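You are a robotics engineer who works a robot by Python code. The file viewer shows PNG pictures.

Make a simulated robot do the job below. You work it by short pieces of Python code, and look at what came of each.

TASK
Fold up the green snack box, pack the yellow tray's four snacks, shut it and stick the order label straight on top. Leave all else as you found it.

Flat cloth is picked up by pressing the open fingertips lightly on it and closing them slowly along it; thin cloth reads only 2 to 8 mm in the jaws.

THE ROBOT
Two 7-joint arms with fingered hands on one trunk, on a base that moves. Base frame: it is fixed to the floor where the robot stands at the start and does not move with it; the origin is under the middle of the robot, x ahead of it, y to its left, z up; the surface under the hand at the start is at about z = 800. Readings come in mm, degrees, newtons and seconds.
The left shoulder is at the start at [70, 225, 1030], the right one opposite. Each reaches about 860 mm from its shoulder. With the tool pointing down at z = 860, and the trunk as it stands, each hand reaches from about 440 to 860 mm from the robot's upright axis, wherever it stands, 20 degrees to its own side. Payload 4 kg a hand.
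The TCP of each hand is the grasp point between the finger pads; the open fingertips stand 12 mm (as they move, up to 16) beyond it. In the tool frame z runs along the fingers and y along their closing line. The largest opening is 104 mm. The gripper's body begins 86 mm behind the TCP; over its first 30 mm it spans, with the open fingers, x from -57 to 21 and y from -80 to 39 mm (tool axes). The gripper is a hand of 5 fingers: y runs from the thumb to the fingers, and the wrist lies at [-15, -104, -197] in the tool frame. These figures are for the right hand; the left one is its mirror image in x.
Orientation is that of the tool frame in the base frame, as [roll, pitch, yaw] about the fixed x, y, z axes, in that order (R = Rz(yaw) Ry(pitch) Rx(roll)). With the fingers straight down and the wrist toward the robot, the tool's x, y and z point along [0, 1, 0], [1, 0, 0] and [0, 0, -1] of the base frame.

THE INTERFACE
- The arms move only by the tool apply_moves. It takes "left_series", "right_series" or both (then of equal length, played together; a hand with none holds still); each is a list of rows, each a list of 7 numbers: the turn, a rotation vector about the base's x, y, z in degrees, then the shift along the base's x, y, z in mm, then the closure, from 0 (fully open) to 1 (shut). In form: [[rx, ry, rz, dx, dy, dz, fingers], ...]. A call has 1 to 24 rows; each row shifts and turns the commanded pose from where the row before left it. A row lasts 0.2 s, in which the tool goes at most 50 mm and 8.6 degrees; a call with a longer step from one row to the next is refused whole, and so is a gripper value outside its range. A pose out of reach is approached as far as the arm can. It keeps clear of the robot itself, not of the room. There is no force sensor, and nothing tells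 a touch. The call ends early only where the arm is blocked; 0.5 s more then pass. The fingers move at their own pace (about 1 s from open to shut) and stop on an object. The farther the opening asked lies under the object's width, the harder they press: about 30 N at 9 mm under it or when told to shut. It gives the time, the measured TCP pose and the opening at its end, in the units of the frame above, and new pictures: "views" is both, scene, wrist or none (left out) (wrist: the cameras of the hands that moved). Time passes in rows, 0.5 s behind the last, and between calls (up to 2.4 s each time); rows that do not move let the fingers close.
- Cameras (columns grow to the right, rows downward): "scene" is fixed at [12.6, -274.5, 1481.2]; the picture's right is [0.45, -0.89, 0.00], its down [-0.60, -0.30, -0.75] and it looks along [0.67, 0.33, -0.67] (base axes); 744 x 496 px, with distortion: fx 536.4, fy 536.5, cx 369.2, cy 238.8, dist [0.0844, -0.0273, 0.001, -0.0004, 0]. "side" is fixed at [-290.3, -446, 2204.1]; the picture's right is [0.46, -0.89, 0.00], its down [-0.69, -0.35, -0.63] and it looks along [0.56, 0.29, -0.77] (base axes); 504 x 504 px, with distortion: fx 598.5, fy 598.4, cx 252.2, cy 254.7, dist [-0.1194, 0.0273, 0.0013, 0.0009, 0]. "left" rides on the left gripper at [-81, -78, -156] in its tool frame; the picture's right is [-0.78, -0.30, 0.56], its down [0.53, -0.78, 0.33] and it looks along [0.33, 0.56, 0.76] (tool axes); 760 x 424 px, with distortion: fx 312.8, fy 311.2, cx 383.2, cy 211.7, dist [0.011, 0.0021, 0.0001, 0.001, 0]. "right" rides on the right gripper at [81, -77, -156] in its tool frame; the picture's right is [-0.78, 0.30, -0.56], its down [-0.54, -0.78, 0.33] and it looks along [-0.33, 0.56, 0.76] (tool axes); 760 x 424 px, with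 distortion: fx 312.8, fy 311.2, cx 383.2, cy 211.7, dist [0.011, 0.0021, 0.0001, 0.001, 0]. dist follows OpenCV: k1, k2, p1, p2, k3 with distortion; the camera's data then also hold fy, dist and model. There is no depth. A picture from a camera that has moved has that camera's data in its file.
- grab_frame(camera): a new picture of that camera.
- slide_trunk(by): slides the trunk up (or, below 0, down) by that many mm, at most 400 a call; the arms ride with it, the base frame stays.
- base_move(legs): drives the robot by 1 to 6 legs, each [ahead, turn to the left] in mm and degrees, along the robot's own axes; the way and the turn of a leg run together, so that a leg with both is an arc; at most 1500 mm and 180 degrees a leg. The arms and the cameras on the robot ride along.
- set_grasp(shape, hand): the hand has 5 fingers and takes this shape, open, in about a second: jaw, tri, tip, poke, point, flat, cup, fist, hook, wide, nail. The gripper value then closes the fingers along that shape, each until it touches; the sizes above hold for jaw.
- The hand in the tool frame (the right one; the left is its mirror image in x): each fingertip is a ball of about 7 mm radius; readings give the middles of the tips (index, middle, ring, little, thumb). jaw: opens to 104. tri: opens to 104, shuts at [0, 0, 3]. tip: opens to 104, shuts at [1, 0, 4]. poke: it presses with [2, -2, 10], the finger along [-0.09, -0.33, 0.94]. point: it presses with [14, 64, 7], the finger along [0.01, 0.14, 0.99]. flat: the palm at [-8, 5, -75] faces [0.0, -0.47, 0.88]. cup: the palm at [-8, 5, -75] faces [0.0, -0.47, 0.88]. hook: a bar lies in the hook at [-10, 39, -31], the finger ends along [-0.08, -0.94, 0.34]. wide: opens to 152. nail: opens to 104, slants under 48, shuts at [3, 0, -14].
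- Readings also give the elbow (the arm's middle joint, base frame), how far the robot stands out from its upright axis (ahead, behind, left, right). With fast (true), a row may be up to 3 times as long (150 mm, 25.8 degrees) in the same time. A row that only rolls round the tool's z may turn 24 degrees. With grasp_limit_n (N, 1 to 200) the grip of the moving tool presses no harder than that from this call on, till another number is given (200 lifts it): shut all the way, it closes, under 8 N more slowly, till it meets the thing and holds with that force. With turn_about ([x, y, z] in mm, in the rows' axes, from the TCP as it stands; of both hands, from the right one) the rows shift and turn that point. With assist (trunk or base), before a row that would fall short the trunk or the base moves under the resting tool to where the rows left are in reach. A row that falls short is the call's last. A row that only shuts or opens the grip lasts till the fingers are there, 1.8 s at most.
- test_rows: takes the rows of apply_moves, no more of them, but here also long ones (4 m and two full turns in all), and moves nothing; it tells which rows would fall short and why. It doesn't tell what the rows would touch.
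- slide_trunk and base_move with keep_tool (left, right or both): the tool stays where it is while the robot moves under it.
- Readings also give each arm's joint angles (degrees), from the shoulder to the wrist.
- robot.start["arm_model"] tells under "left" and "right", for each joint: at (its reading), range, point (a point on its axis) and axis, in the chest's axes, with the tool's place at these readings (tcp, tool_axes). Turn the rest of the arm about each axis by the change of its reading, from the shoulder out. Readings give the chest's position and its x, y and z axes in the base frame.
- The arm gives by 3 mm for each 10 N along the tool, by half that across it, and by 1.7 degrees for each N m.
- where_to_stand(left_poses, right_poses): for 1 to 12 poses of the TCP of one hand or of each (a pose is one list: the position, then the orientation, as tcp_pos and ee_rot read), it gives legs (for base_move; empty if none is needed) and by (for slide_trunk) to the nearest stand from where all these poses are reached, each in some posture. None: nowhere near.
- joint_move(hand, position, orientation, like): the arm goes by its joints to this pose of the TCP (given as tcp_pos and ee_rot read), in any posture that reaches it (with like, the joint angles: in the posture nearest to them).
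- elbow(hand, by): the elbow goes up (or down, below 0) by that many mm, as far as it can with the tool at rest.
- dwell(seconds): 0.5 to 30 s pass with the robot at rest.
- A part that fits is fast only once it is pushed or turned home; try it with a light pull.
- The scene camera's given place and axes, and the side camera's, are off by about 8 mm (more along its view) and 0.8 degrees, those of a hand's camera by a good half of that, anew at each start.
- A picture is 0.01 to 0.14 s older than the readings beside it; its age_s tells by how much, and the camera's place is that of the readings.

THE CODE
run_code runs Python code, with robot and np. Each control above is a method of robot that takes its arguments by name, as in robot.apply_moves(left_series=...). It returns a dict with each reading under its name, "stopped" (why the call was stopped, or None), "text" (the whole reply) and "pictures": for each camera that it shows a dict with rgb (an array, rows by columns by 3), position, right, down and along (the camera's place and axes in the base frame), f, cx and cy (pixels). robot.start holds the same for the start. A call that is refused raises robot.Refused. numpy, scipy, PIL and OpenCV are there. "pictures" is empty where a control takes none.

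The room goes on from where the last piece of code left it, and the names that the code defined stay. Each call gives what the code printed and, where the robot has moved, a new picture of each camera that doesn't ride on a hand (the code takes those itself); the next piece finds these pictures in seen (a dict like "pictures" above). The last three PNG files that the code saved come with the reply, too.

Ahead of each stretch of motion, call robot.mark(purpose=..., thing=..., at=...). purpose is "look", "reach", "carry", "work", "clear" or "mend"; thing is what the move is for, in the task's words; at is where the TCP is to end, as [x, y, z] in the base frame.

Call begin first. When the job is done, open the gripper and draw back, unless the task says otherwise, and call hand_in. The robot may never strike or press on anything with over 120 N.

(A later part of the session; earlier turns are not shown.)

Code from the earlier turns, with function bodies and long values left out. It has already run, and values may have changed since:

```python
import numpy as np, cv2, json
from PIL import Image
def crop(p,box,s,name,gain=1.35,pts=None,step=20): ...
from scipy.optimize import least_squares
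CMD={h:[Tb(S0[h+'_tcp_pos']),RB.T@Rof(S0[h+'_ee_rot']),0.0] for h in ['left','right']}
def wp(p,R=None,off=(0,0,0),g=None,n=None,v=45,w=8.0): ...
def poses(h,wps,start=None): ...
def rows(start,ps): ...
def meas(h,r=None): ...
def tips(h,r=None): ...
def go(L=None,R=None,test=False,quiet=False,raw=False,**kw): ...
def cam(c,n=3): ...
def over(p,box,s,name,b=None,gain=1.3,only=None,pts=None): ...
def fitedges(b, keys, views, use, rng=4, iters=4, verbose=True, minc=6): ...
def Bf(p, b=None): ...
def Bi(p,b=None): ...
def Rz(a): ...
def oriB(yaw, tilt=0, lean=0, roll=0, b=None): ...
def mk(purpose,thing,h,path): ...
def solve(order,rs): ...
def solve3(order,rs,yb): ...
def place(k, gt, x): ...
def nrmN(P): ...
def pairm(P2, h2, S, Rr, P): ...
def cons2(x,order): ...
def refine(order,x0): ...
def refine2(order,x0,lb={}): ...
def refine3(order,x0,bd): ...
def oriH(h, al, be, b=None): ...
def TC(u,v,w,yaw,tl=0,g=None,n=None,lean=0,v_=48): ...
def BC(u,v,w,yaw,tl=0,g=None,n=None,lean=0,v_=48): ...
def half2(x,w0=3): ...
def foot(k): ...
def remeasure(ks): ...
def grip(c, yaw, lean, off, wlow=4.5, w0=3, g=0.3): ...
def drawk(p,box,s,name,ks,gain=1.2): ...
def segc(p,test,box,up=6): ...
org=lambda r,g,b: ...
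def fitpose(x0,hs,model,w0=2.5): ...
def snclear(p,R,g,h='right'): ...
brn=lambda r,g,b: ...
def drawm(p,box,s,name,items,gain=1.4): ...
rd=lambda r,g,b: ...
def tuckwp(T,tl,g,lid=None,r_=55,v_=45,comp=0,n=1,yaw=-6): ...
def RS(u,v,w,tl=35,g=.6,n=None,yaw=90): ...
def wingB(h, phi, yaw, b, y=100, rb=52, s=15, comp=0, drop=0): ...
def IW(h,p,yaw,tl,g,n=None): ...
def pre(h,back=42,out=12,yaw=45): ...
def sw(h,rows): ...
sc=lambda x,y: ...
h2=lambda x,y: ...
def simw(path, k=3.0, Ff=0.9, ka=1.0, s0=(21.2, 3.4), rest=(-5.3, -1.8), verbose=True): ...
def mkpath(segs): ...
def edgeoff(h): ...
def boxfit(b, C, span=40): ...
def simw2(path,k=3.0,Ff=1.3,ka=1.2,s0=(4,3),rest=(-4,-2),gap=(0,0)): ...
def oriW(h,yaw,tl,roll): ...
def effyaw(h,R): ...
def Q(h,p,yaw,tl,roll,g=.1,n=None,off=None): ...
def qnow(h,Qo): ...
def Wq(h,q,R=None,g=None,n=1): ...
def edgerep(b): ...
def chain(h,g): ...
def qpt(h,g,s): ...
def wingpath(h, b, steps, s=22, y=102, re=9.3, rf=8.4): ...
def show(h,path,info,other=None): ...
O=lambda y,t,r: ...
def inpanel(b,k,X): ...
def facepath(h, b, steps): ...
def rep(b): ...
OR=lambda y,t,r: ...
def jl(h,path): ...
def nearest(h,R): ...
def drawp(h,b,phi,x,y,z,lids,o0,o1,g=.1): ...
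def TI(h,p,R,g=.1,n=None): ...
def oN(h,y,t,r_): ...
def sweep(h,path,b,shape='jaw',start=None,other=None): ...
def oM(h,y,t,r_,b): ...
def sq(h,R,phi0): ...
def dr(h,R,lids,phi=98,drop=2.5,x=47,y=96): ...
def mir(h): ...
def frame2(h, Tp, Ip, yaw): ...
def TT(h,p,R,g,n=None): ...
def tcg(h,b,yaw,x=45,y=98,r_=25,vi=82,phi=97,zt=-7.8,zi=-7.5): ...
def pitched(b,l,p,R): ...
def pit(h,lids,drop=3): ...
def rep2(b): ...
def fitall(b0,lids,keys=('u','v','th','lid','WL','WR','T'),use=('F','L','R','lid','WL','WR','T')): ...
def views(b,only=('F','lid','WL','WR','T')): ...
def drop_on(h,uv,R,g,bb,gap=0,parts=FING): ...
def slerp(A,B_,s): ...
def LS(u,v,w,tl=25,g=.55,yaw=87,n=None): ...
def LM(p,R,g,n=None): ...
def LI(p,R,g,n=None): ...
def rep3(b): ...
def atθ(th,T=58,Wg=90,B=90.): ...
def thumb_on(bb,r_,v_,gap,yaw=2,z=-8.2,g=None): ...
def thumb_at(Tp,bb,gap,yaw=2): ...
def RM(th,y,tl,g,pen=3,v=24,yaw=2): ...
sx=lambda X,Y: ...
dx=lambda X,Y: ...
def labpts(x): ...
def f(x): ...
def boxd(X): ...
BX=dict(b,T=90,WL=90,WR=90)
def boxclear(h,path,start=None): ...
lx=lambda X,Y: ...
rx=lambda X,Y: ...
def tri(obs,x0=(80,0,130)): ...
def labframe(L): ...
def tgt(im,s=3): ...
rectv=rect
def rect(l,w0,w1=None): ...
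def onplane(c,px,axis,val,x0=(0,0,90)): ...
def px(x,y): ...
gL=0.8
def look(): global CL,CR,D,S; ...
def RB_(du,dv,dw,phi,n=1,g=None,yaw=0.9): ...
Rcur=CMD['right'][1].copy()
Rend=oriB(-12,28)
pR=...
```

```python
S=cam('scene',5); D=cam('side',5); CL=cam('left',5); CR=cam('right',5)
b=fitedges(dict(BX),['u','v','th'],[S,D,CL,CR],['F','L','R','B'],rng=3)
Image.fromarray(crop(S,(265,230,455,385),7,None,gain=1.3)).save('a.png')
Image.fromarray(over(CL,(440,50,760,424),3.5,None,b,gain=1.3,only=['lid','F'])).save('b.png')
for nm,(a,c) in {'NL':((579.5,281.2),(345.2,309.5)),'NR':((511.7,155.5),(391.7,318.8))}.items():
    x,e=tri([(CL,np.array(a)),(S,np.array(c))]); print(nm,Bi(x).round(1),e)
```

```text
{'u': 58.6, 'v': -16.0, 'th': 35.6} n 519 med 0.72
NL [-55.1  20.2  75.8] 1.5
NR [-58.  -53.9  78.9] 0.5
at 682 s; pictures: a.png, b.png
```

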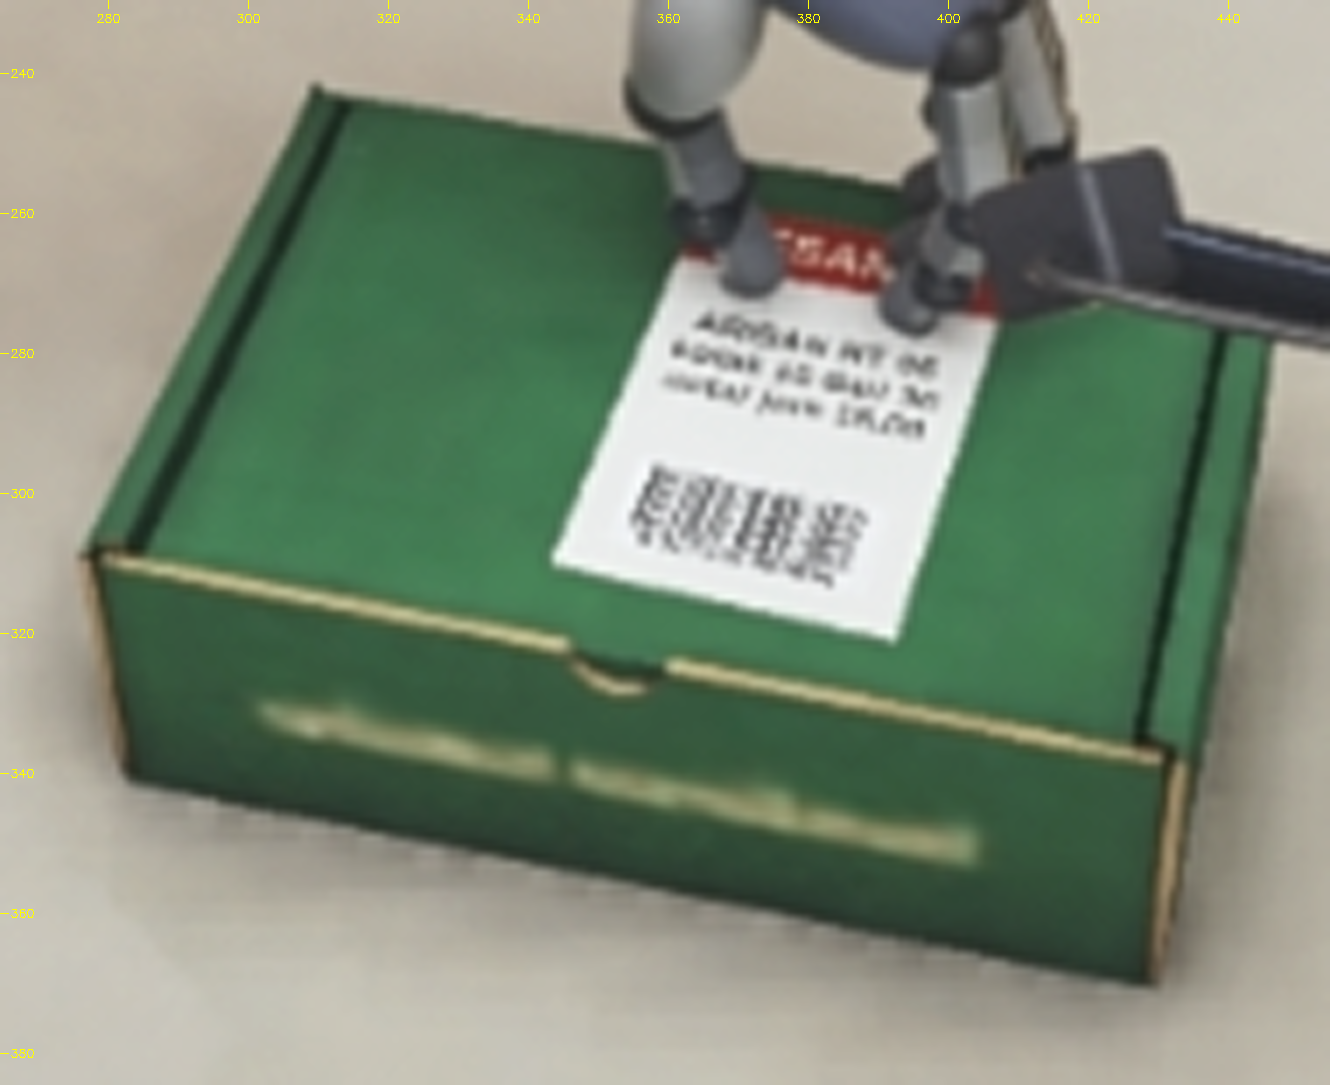

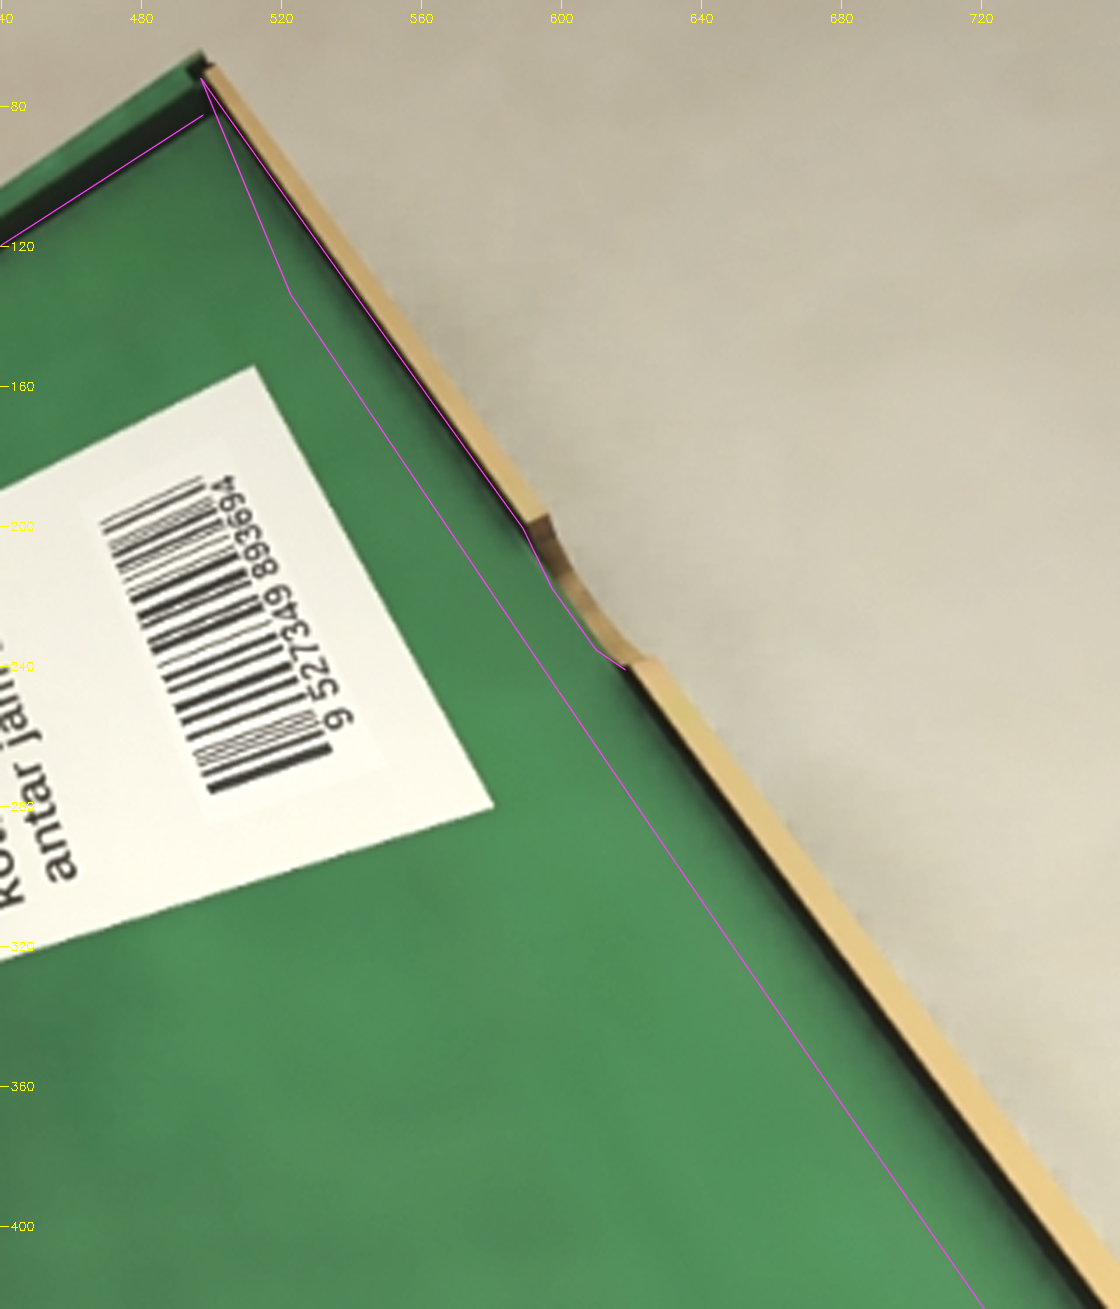

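```python
def linefit(c,w,axis,pos,span,chan,s=6,half=5):
    # an edge running along the other axis, near pos; returns its place at the span's middle and its turn in degrees
    im=rectv(c,w=w,s=s,gain=1.0,grid=False).astype(np.float32); f=chan(im); f=cv2.GaussianBlur(f,(0,0),2)
    ts=np.arange(span[0],span[1],1.0); out=[]
    for t in ts:
        if axis=='u': col=f[int((90-pos-half)*s):int((90-pos+half)*s),int((130-t)*s)]; g=np.abs(np.gradient(col)); j=g.argmax(); k=np.arange(max(0,j-4),min(len(g),j+5)); out.append(pos+half-(k*g[k]).sum()/g[k].sum()/s)
        else: col=f[int((90-t)*s),int((130-pos-half)*s):int((130-pos+half)*s)]; g=np.abs(np.gradient(col)); j=g.argmax(); k=np.arange(max(0,j-4),min(len(g),j+5)); out.append(pos+half-(k*g[k]).sum()/g[k].sum()/s)
    out=np.array(out); x=least_squares(lambda p:p[0]+p[1]*(ts-ts.mean())-out,[np.median(out),0],loss='cauchy',f_scale=0.3).x
    return round(x[0],1),round(float(np.degrees(np.arctan(x[1]))*(-1 if axis=='u' else 1)),2)
red=lambda im:im[...,0]
for nm,c in (('CL',CL),('S',S),('D',D)):
    print(nm,'label near',linefit(c,78,'u',-58,(-50,15),red),'label left',linefit(c,79,'v',18,(-52,25),red),'label right',linefit(c,79,'v',-57,(-52,-25 if nm=='D' else 0),red),'front wall',linefit(c,79,'u',-77.5,(-100,60),red,half=2))
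```

```text
CL label near (np.float64(-57.3), -2.08) label left (np.float64(18.9), -2.39) label right (np.float64(-56.3), -3.23) front wall (np.float64(-77.0), 0.34)
S label near (np.float64(-59.0), -2.2) label left (np.float64(18.9), -1.59) label right (np.float64(-57.4), -2.04) front wall (np.float64(-77.1), 0.25)
D label near (np.float64(-58.3), -2.8) label left (np.float64(19.2), -1.95) label right (np.float64(-56.9), -3.32) front wall (np.float64(-76.3), 0.17)
at 682 s; pictures: none, as the robot has not moved
```

```python
pLc,RLc,_=CMD['left']; piv=Bf((35,-23,85)); offp=RLc.T@(piv-pLc)
pL=[wp(piv,Rz(3.5)@RLc,off=offp,n=2)]
go(L=pL,test=True)
mk('work','order label','left',pL)
r=go(L=pL)
look()
for nm,c in (('CL',CL),('S',S),('D',D)):
    print(nm,'label near',linefit(c,78,'u',-58,(-50,15),red),'label left',linefit(c,79,'v',18,(-52,25),red),'label right',linefit(c,79,'v',-57,(-52,-25 if nm=='D' else 0),red),'front wall',linefit(c,79,'u',-77.5,(-100,60),red,half=2))
```

```text
2 rows; every row is in reach
left fingertips at the last pose, as now bent (base frame): [[558.0, -43.0, 886.0], [573.0, -37.0, 886.0], [590.0, -31.0, 890.0], [604.0, -28.0, 902.0], [551.0, -7.0, 887.0]]
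t685.3 left tcp [ 97.4 -16.   90.4] err [ 0.1 -2.   2.4] rot [-0.1 -0.4 -0.3] w 22.0 q [61, 19, -59, 87, 69, -71, -14] elb [-227.  217.  210.] chest 1151.4
    tips [[105.9, -34.5, 86.7], [117.1, -21.5, 86.6], [85.6, -2.8, 88.0]] tool [[-6.6, 19.2, 3.8], [10.5, 17.5, 3.9], [0.5, -17.7, 2.3]]
bond pt [ -16.5 -212.6  163.3] R tips [[44.2, -219.9, 195.5], [42.3, -237.1, 195.7], [-58.9, -202.2, 142.2]]
L tips [[28.5, -42.4, 86.7], [45.2, -38.2, 86.6], [30.2, -4.8, 88.0]] L err [-1.1 -1.7  2.4] R err [ 2.3 -2.9  1.4]
CL label near (np.float64(-57.1), -2.07) label left (np.float64(18.6), -2.35) label right (np.float64(-56.9), -3.22) front wall (np.float64(-76.9), 0.32)
S label near (np.float64(-59.0), -2.16) label left (np.float64(18.9), -1.62) label right (np.float64(-57.4), -2.06) front wall (np.float64(-77.1), 0.23)
D label near (np.float64(-58.2), -2.67) label left (np.float64(19.2), -1.96) label right (np.float64(-57.0), -3.45) front wall (np.float64(-76.3), 0.14)
at 691 s; pictures: scene, side, a.png, b.png
```

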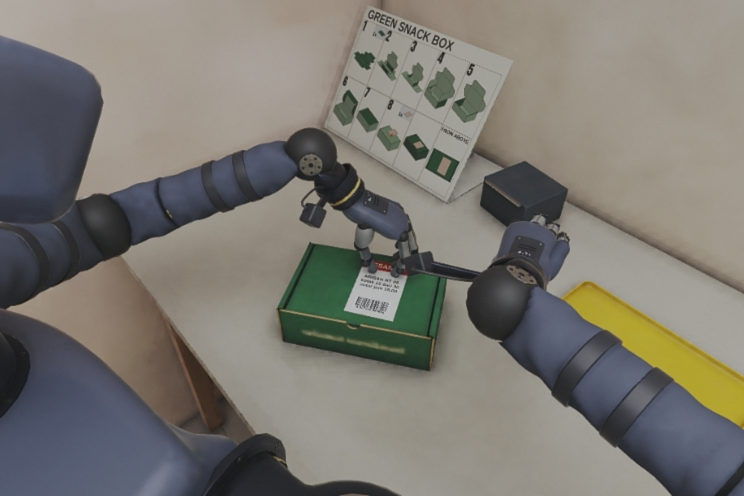

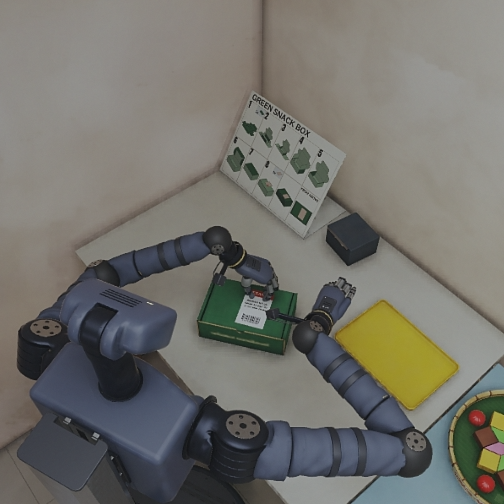

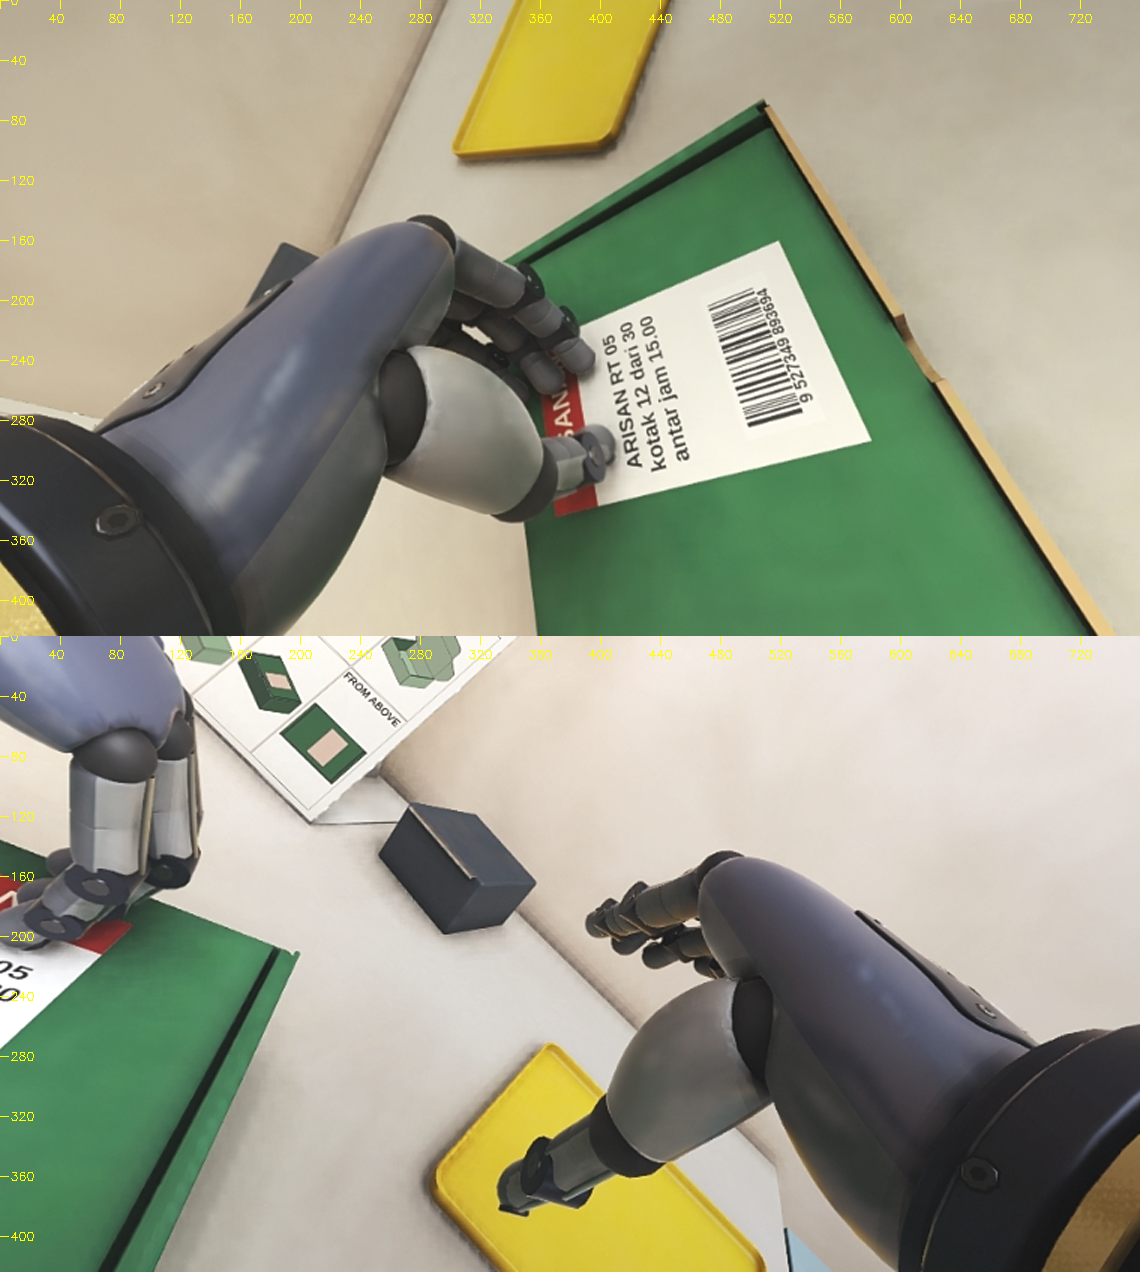

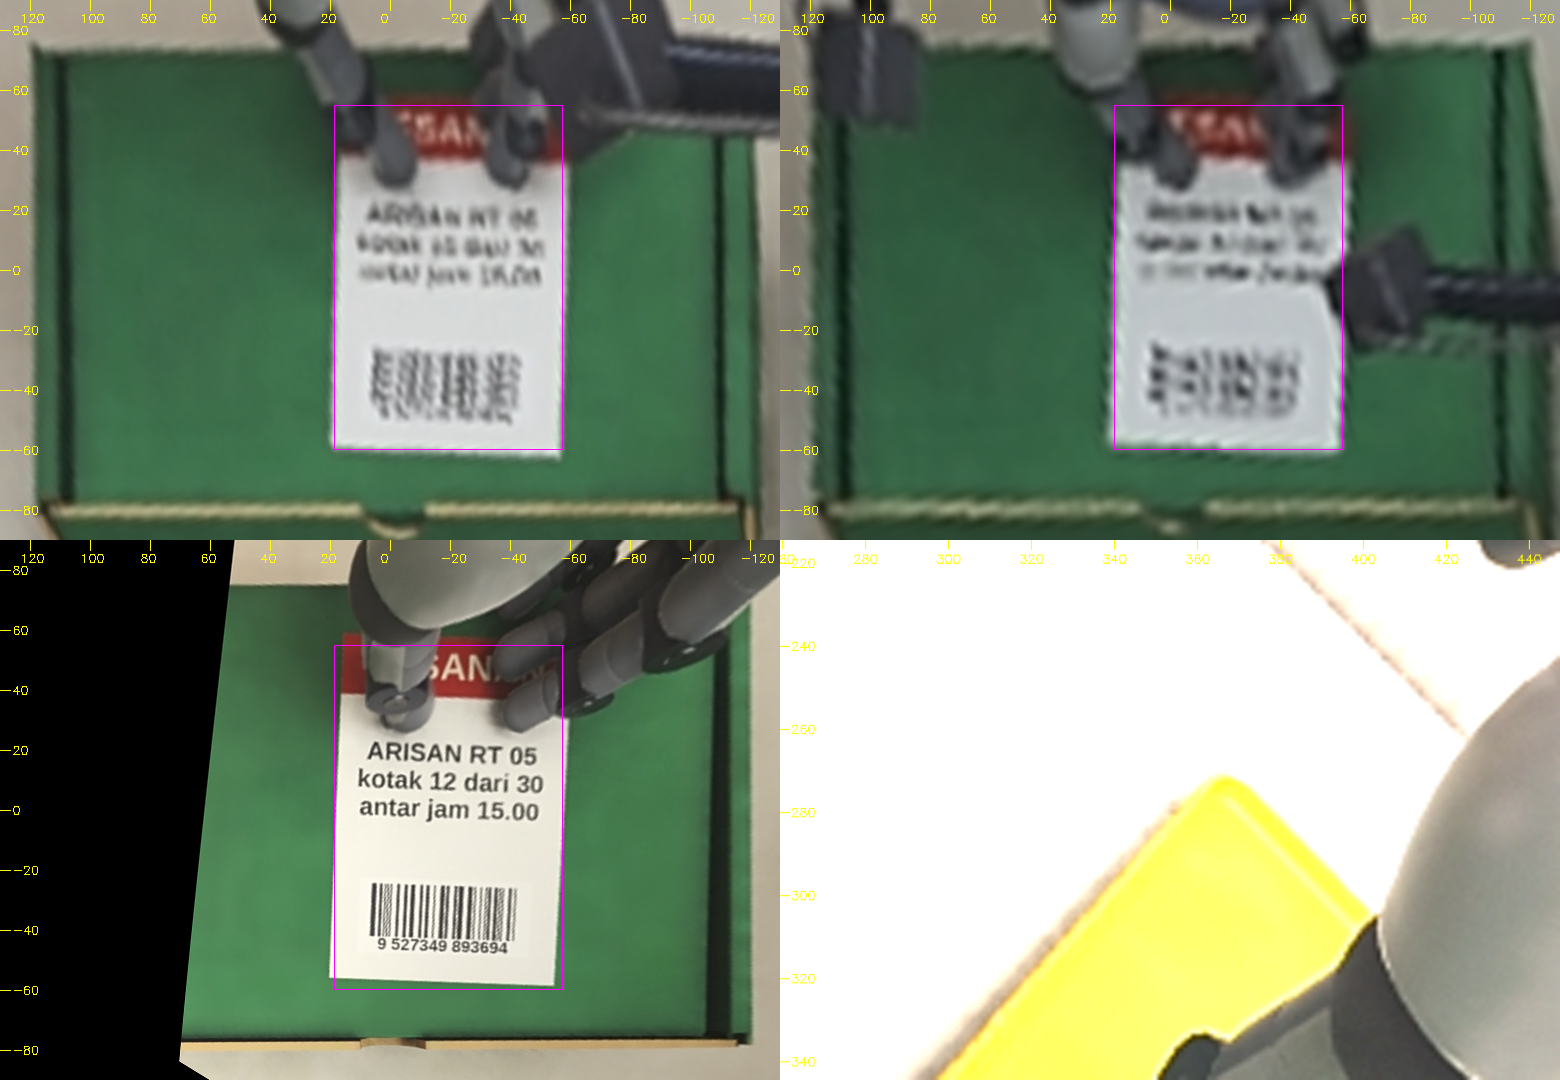

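```python
RLq=CMD['left'][1].copy()
pL=[LM((44,-36,93),RLq,gL,n=1),LM((28,-35,97),RLq,gL,n=1),LM((12,-34,92),RLq,gL,n=1),LM((11,-34,86),RLq,gL,n=1),LM((11,-34,81.5),RLq,gL,n=1),LM((11,-34,81.5),RLq,gL,n=1)]
go(L=pL,test=True)
mk('work','order label','left',pL)
r=go(L=pL)
print('L tips',Bi(tips('left'))[[0,1,4]].round(1).tolist(),'L err',(Bi(meas('left')[0])-Bi(CMD['left'][0])).round(1))
CL=cam('left',1); Image.fromarray(crop(CL,(0,0,760,424),1.5,None,gain=1.2,step=40)).save('a.png')
```

```text
6 rows; every row is in reach
left fingertips at the last pose, as now bent (base frame): [[522.0, -48.0, 883.0], [538.0, -42.0, 883.0], [554.0, -36.0, 888.0], [569.0, -33.0, 900.0], [515.0, -12.0, 884.0]]
t694.9 left tcp [ 65.3 -32.7  89. ] err [-1.4  0.1  3.5] rot [-0.  -0.3 -0.3] w 22.1 q [59, 21, -60, 96, 66, -72, -8] elb [-238.  224.  199.] chest 1151.5
    tips [[73.8, -51.2, 85.2], [85.0, -38.2, 85.2], [52.1, -18.1, 85.7]] tool [[-6.6, 19.2, 3.8], [10.5, 17.5, 3.9], [0.4, -19.7, 3.2]]
L tips [[-7.4, -37.5, 85.2], [9.3, -33.3, 85.2], [-6.0, 2.0, 85.7]] L err [-1.1  0.9  3.5]
at 696 s; pictures: scene, side, a.png
```

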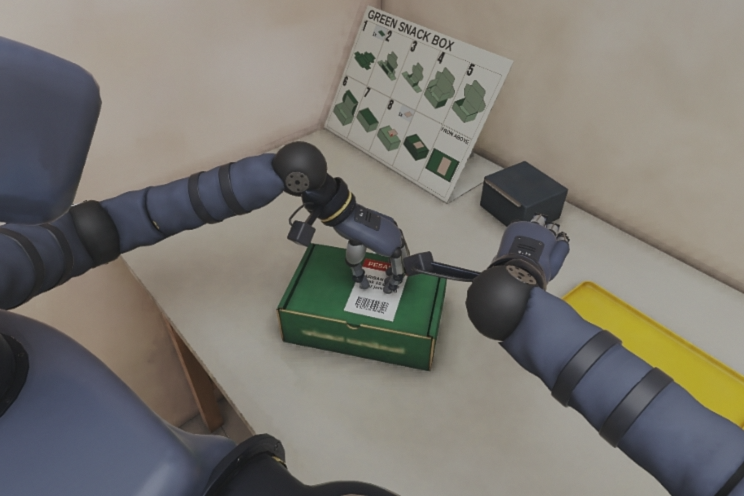

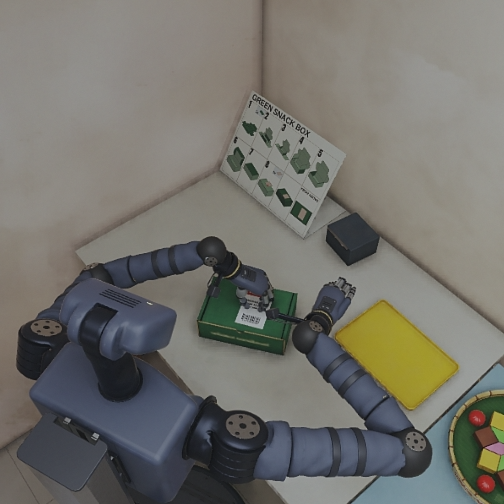

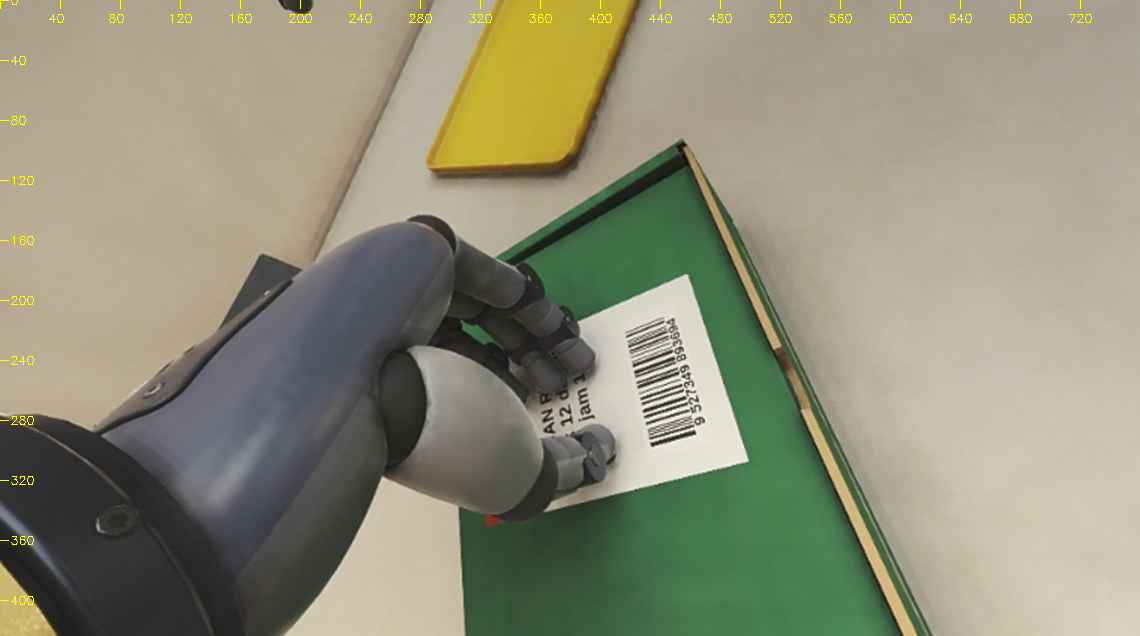

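```python
pL=[LM((9,-34,91),RLq,gL,n=1),LM((-9,-34,95),RLq,gL,n=1),LM((-27,-33,90),RLq,gL,n=1),LM((-28,-33,84),RLq,gL,n=1),LM((-28,-33,79),RLq,gL,n=1),LM((-28,-33,79),RLq,gL,n=1)]
go(L=pL,test=True)
mk('work','order label','left',pL)
r=go(L=pL)
print('L tips',Bi(tips('left'))[[0,1,4]].round(1).tolist(),'L err',(Bi(meas('left')[0])-Bi(CMD['left'][0])).round(1))
CL=cam('left',1); Image.fromarray(crop(CL,(0,0,760,424),1.5,None,gain=1.2,step=40)).save('a.png')
```

```text
6 rows; every row is in reach
left fingertips at the last pose, as now bent (base frame): [[484.0, -55.0, 881.0], [499.0, -48.0, 881.0], [516.0, -43.0, 885.0], [530.0, -40.0, 897.0], [477.0, -20.0, 882.0]]
t699.5 left tcp [ 32.  -56.8  89.7] err [-2.4 -2.3  6.7] rot [ 0.1 -0.4 -0.3] w 20.8 q [57, 22, -61, 104, 63, -73, -1] elb [-249.  227.  189.] chest 1151.5
    tips [[40.4, -75.3, 85.9], [51.7, -62.3, 85.9], [19.7, -43.4, 86.7]] tool [[-6.6, 19.2, 3.8], [10.5, 17.5, 3.9], [0.3, -18.2, 2.9]]
L tips [[-48.5, -37.9, 85.9], [-31.8, -33.8, 85.9], [-47.0, 0.1, 86.7]] L err [-3.3 -0.5  6.7]
at 700 s; pictures: scene, side, a.png
```

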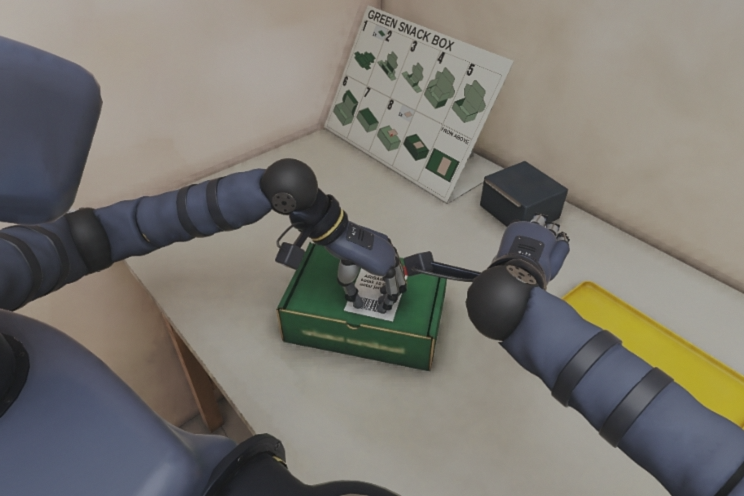

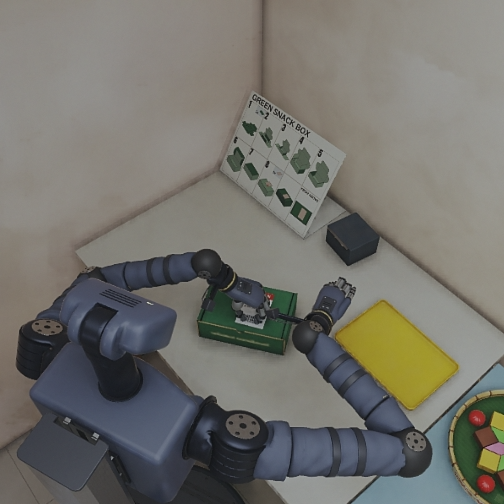

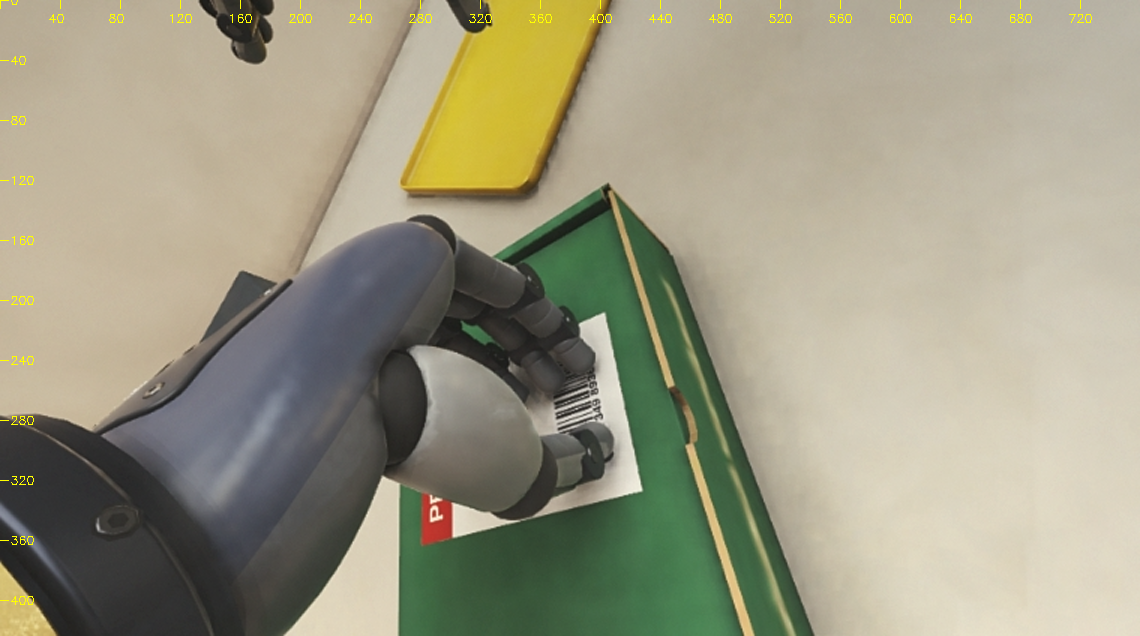

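```python
RLe=oriB(-70,10)
pc=Bi(CMD['left'][0])
pL=[wp(Bf(pc+[0,0,14]),RLq,g=0.8,n=1),wp(Bf(pc+[2,14,48]),RLq,g=0.65,n=1),wp(Bf(pc+[8,52,78]),slerp(RLq,RLe,0.25),g=0.45,n=1),wp(Bf(pc+[16,98,94]),slerp(RLq,RLe,0.5),g=0.25,n=1),wp(Bf(pc+[24,146,102]),slerp(RLq,RLe,0.75),g=0.08,n=1),wp(Bf(pc+[32,194,106]),RLe,g=0.0,n=1)]
boxclear('left',pL); jl('left',pL); r=go(L=pL,test=True)
if 'every row is in reach' in r['text']:
    mk('clear','order label','left',pL)
    r=go(L=pL)
    look()
    for nm,c in (('CL',CL),('S',S),('D',D)):
        print(nm,'label near',linefit(c,79,'u',-58,(-50,15),red),'label left',linefit(c,79,'v',18,(-52,25),red),'front wall',linefit(c,79,'u',-77.5,(-100,60),red,half=2))
```

```text
[ 34. -54.  97.] 0.8 box middletip 4 table 86 other 102
[ 28. -42. 131.] 0.65 box middletip 38 table 120 other 95
[ 11.  -7. 161.] 0.45 box thumbtip 68 table 149 other 113
[ -9.  35. 177.] 0.25 box thumbtip 82 table 163 other 152
[-30.  79. 185.] 0.08 box middletip 100 table 168 other 195
[-51. 122. 189.] 0.0 box middletip 107 table 169 other 242
left [ 58  22 -60 103  64 -74  -1] 0.0 0.0
left [ 61  24 -58 106  68 -77  -1] 0.0 0.0
left [ 61  30 -53 111  71 -78   1] 0.0 0.0
left [ 59  39 -48 116  75 -76   0] 0.0 0.0
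left [ 55  47 -42 119  79 -73  -2] 0.0 0.0
left [ 49  56 -37 120  85 -69  -7] 0.0 0.0
6 rows; every row is in reach
left fingertips at the last pose, as now bent (base frame): [[479.0, 142.0, 990.0], [493.0, 151.0, 990.0], [508.0, 160.0, 994.0], [521.0, 168.0, 1006.0], [466.0, 175.0, 985.0]]
t704.1 left tcp [-51.  119.7 190.4] err [ 0.5 -2.7  1.4] rot [-0.1 -0.4  0.1] w 96.6 q [50, 57, -38, 121, 85, -68, -6] elb [-412.  331.  237.] chest 1148.9
    tips [[-9.5, 82.3, 197.2], [3.6, 95.7, 196.8], [-97.6, 152.5, 178.1]] tool [[-7.2, 55.7, 3.3], [11.3, 58.8, 4.3], [0.4, -58.2, 1.8]]
bond pt [ -16.5 -212.1  163.7] R tips [[44.2, -219.3, 195.9], [42.3, -236.5, 196.2], [-58.9, -201.8, 142.6]]
L tips [[1.7, 119.6, 197.2], [20.1, 123.0, 196.8], [-29.8, 227.7, 178.1]] L err [-1.2 -2.5  1.4] R err [ 2.3 -2.4  1.8]
CL label near (np.float64(-56.3), -2.06) label left (np.float64(16.4), -3.52) front wall (np.float64(-77.0), -0.92)
S label near (np.float64(-59.8), -2.21) label left (np.float64(18.9), -1.54) front wall (np.float64(-77.2), 0.23)
D label near (np.float64(-58.9), -2.84) label left (np.float64(19.2), -1.89) front wall (np.float64(-76.3), 0.2)
at 710 s; pictures: scene, side, a.png, b.png
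```

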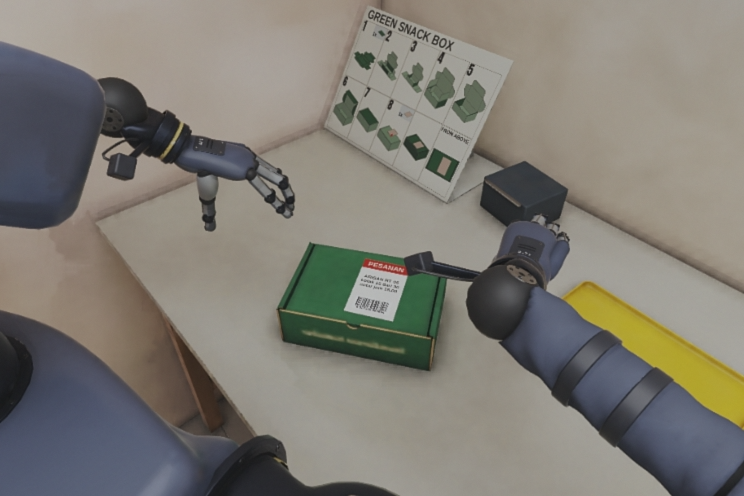

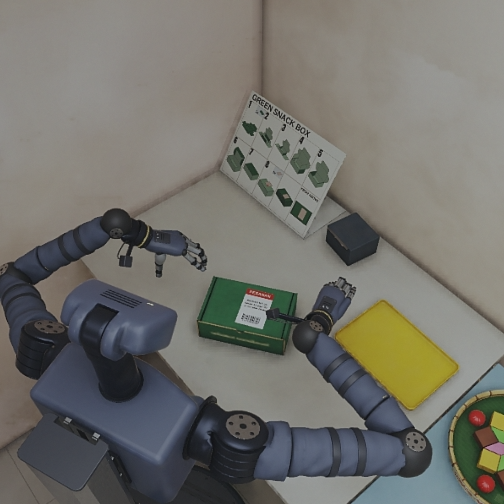

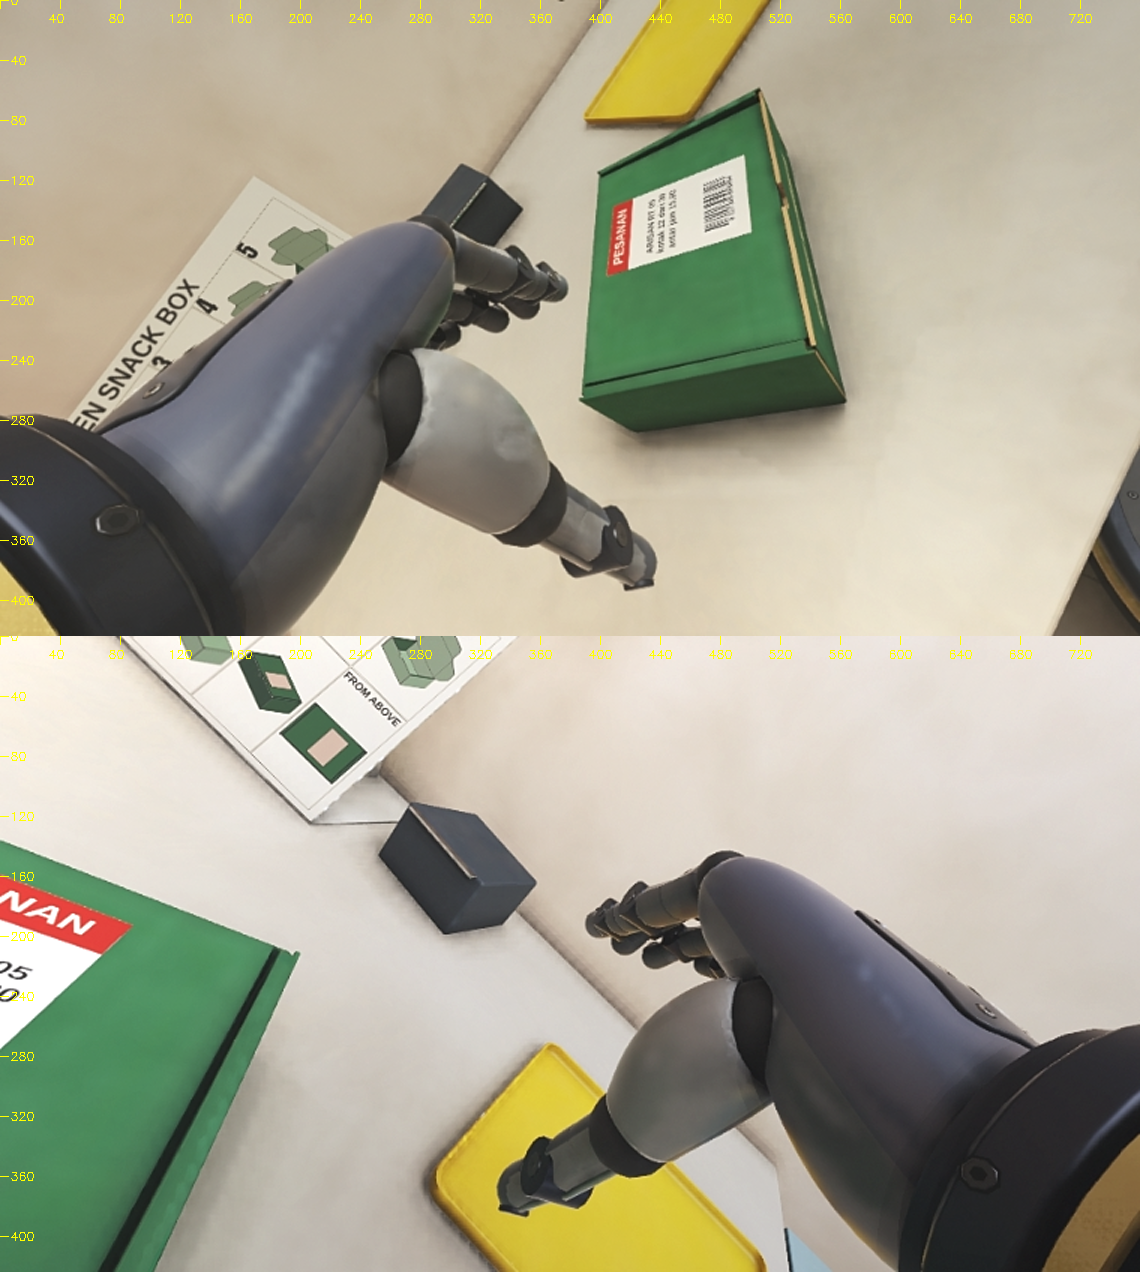

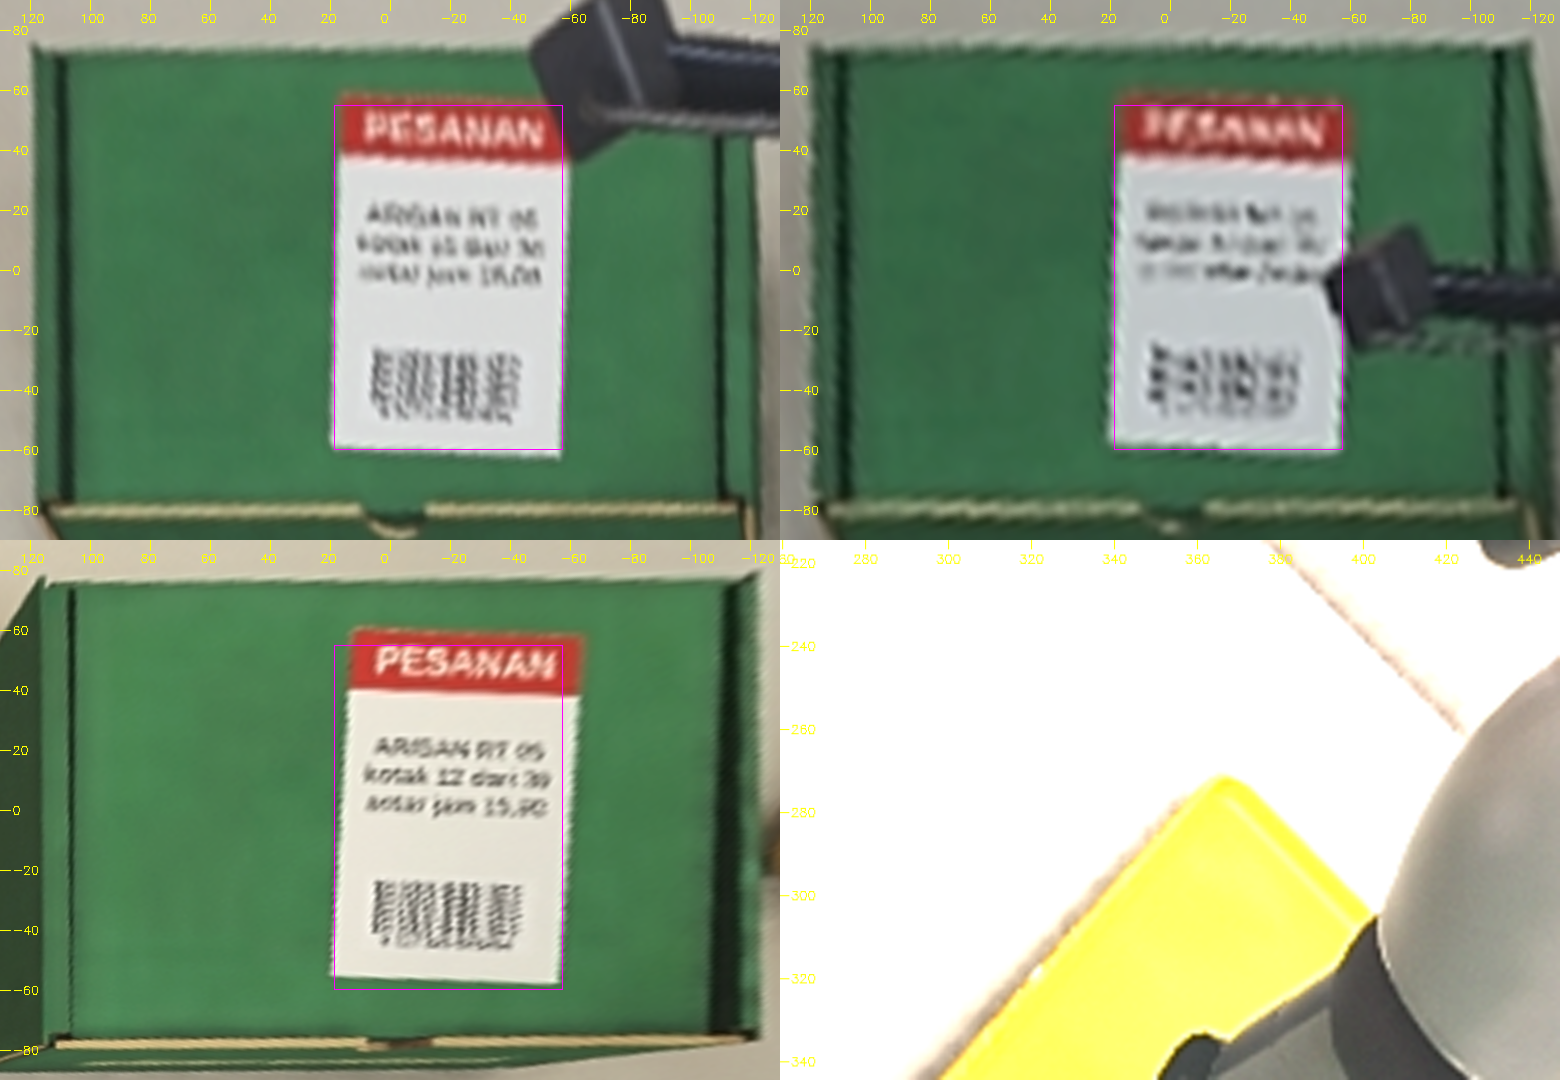

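```python
S1=cam('scene',2); D1=cam('side',2); S2=cam('scene',2); D2=cam('side',2)
st=robot.start['pictures']; print(st.keys())
a=np.hstack([st['side']['rgb'],D2['rgb'].astype(np.uint8)]); Image.fromarray(cv2.resize(np.clip(a*1.25,0,255).astype(np.uint8),None,fx=1.6,fy=1.6,interpolation=cv2.INTER_CUBIC)).save('a.png')
a=np.vstack([st['scene']['rgb'],S2['rgb'].astype(np.uint8)]); Image.fromarray(cv2.resize(np.clip(a*1.25,0,255).astype(np.uint8),None,fx=1.3,fy=1.3,interpolation=cv2.INTER_CUBIC)).save('b.png')
Image.fromarray(np.hstack([crop(S2,(265,230,455,385),4,None,gain=1.3),cv2.resize(crop(cam('left',2),(370,45,580,300),3,None,gain=1.2),(510,620))])).save('c.png')
for x,y in ((S1,S2),(D1,D2)):
    d=cv2.GaussianBlur(np.abs(x['rgb'].astype(np.float32)-y['rgb']).mean(2),(0,0),1.5); print('max change',d.max().round(1),np.unravel_index(d.argmax(),d.shape),'median',np.median(d).round(1))
```

```text
dict_keys(['scene', 'right', 'left', 'side'])
max change 7.1 (np.int64(123), np.int64(161)) median 0.6
max change 4.1 (np.int64(289), np.int64(355)) median 0.6
at 717 s; pictures: a.png, b.png, c.png
```

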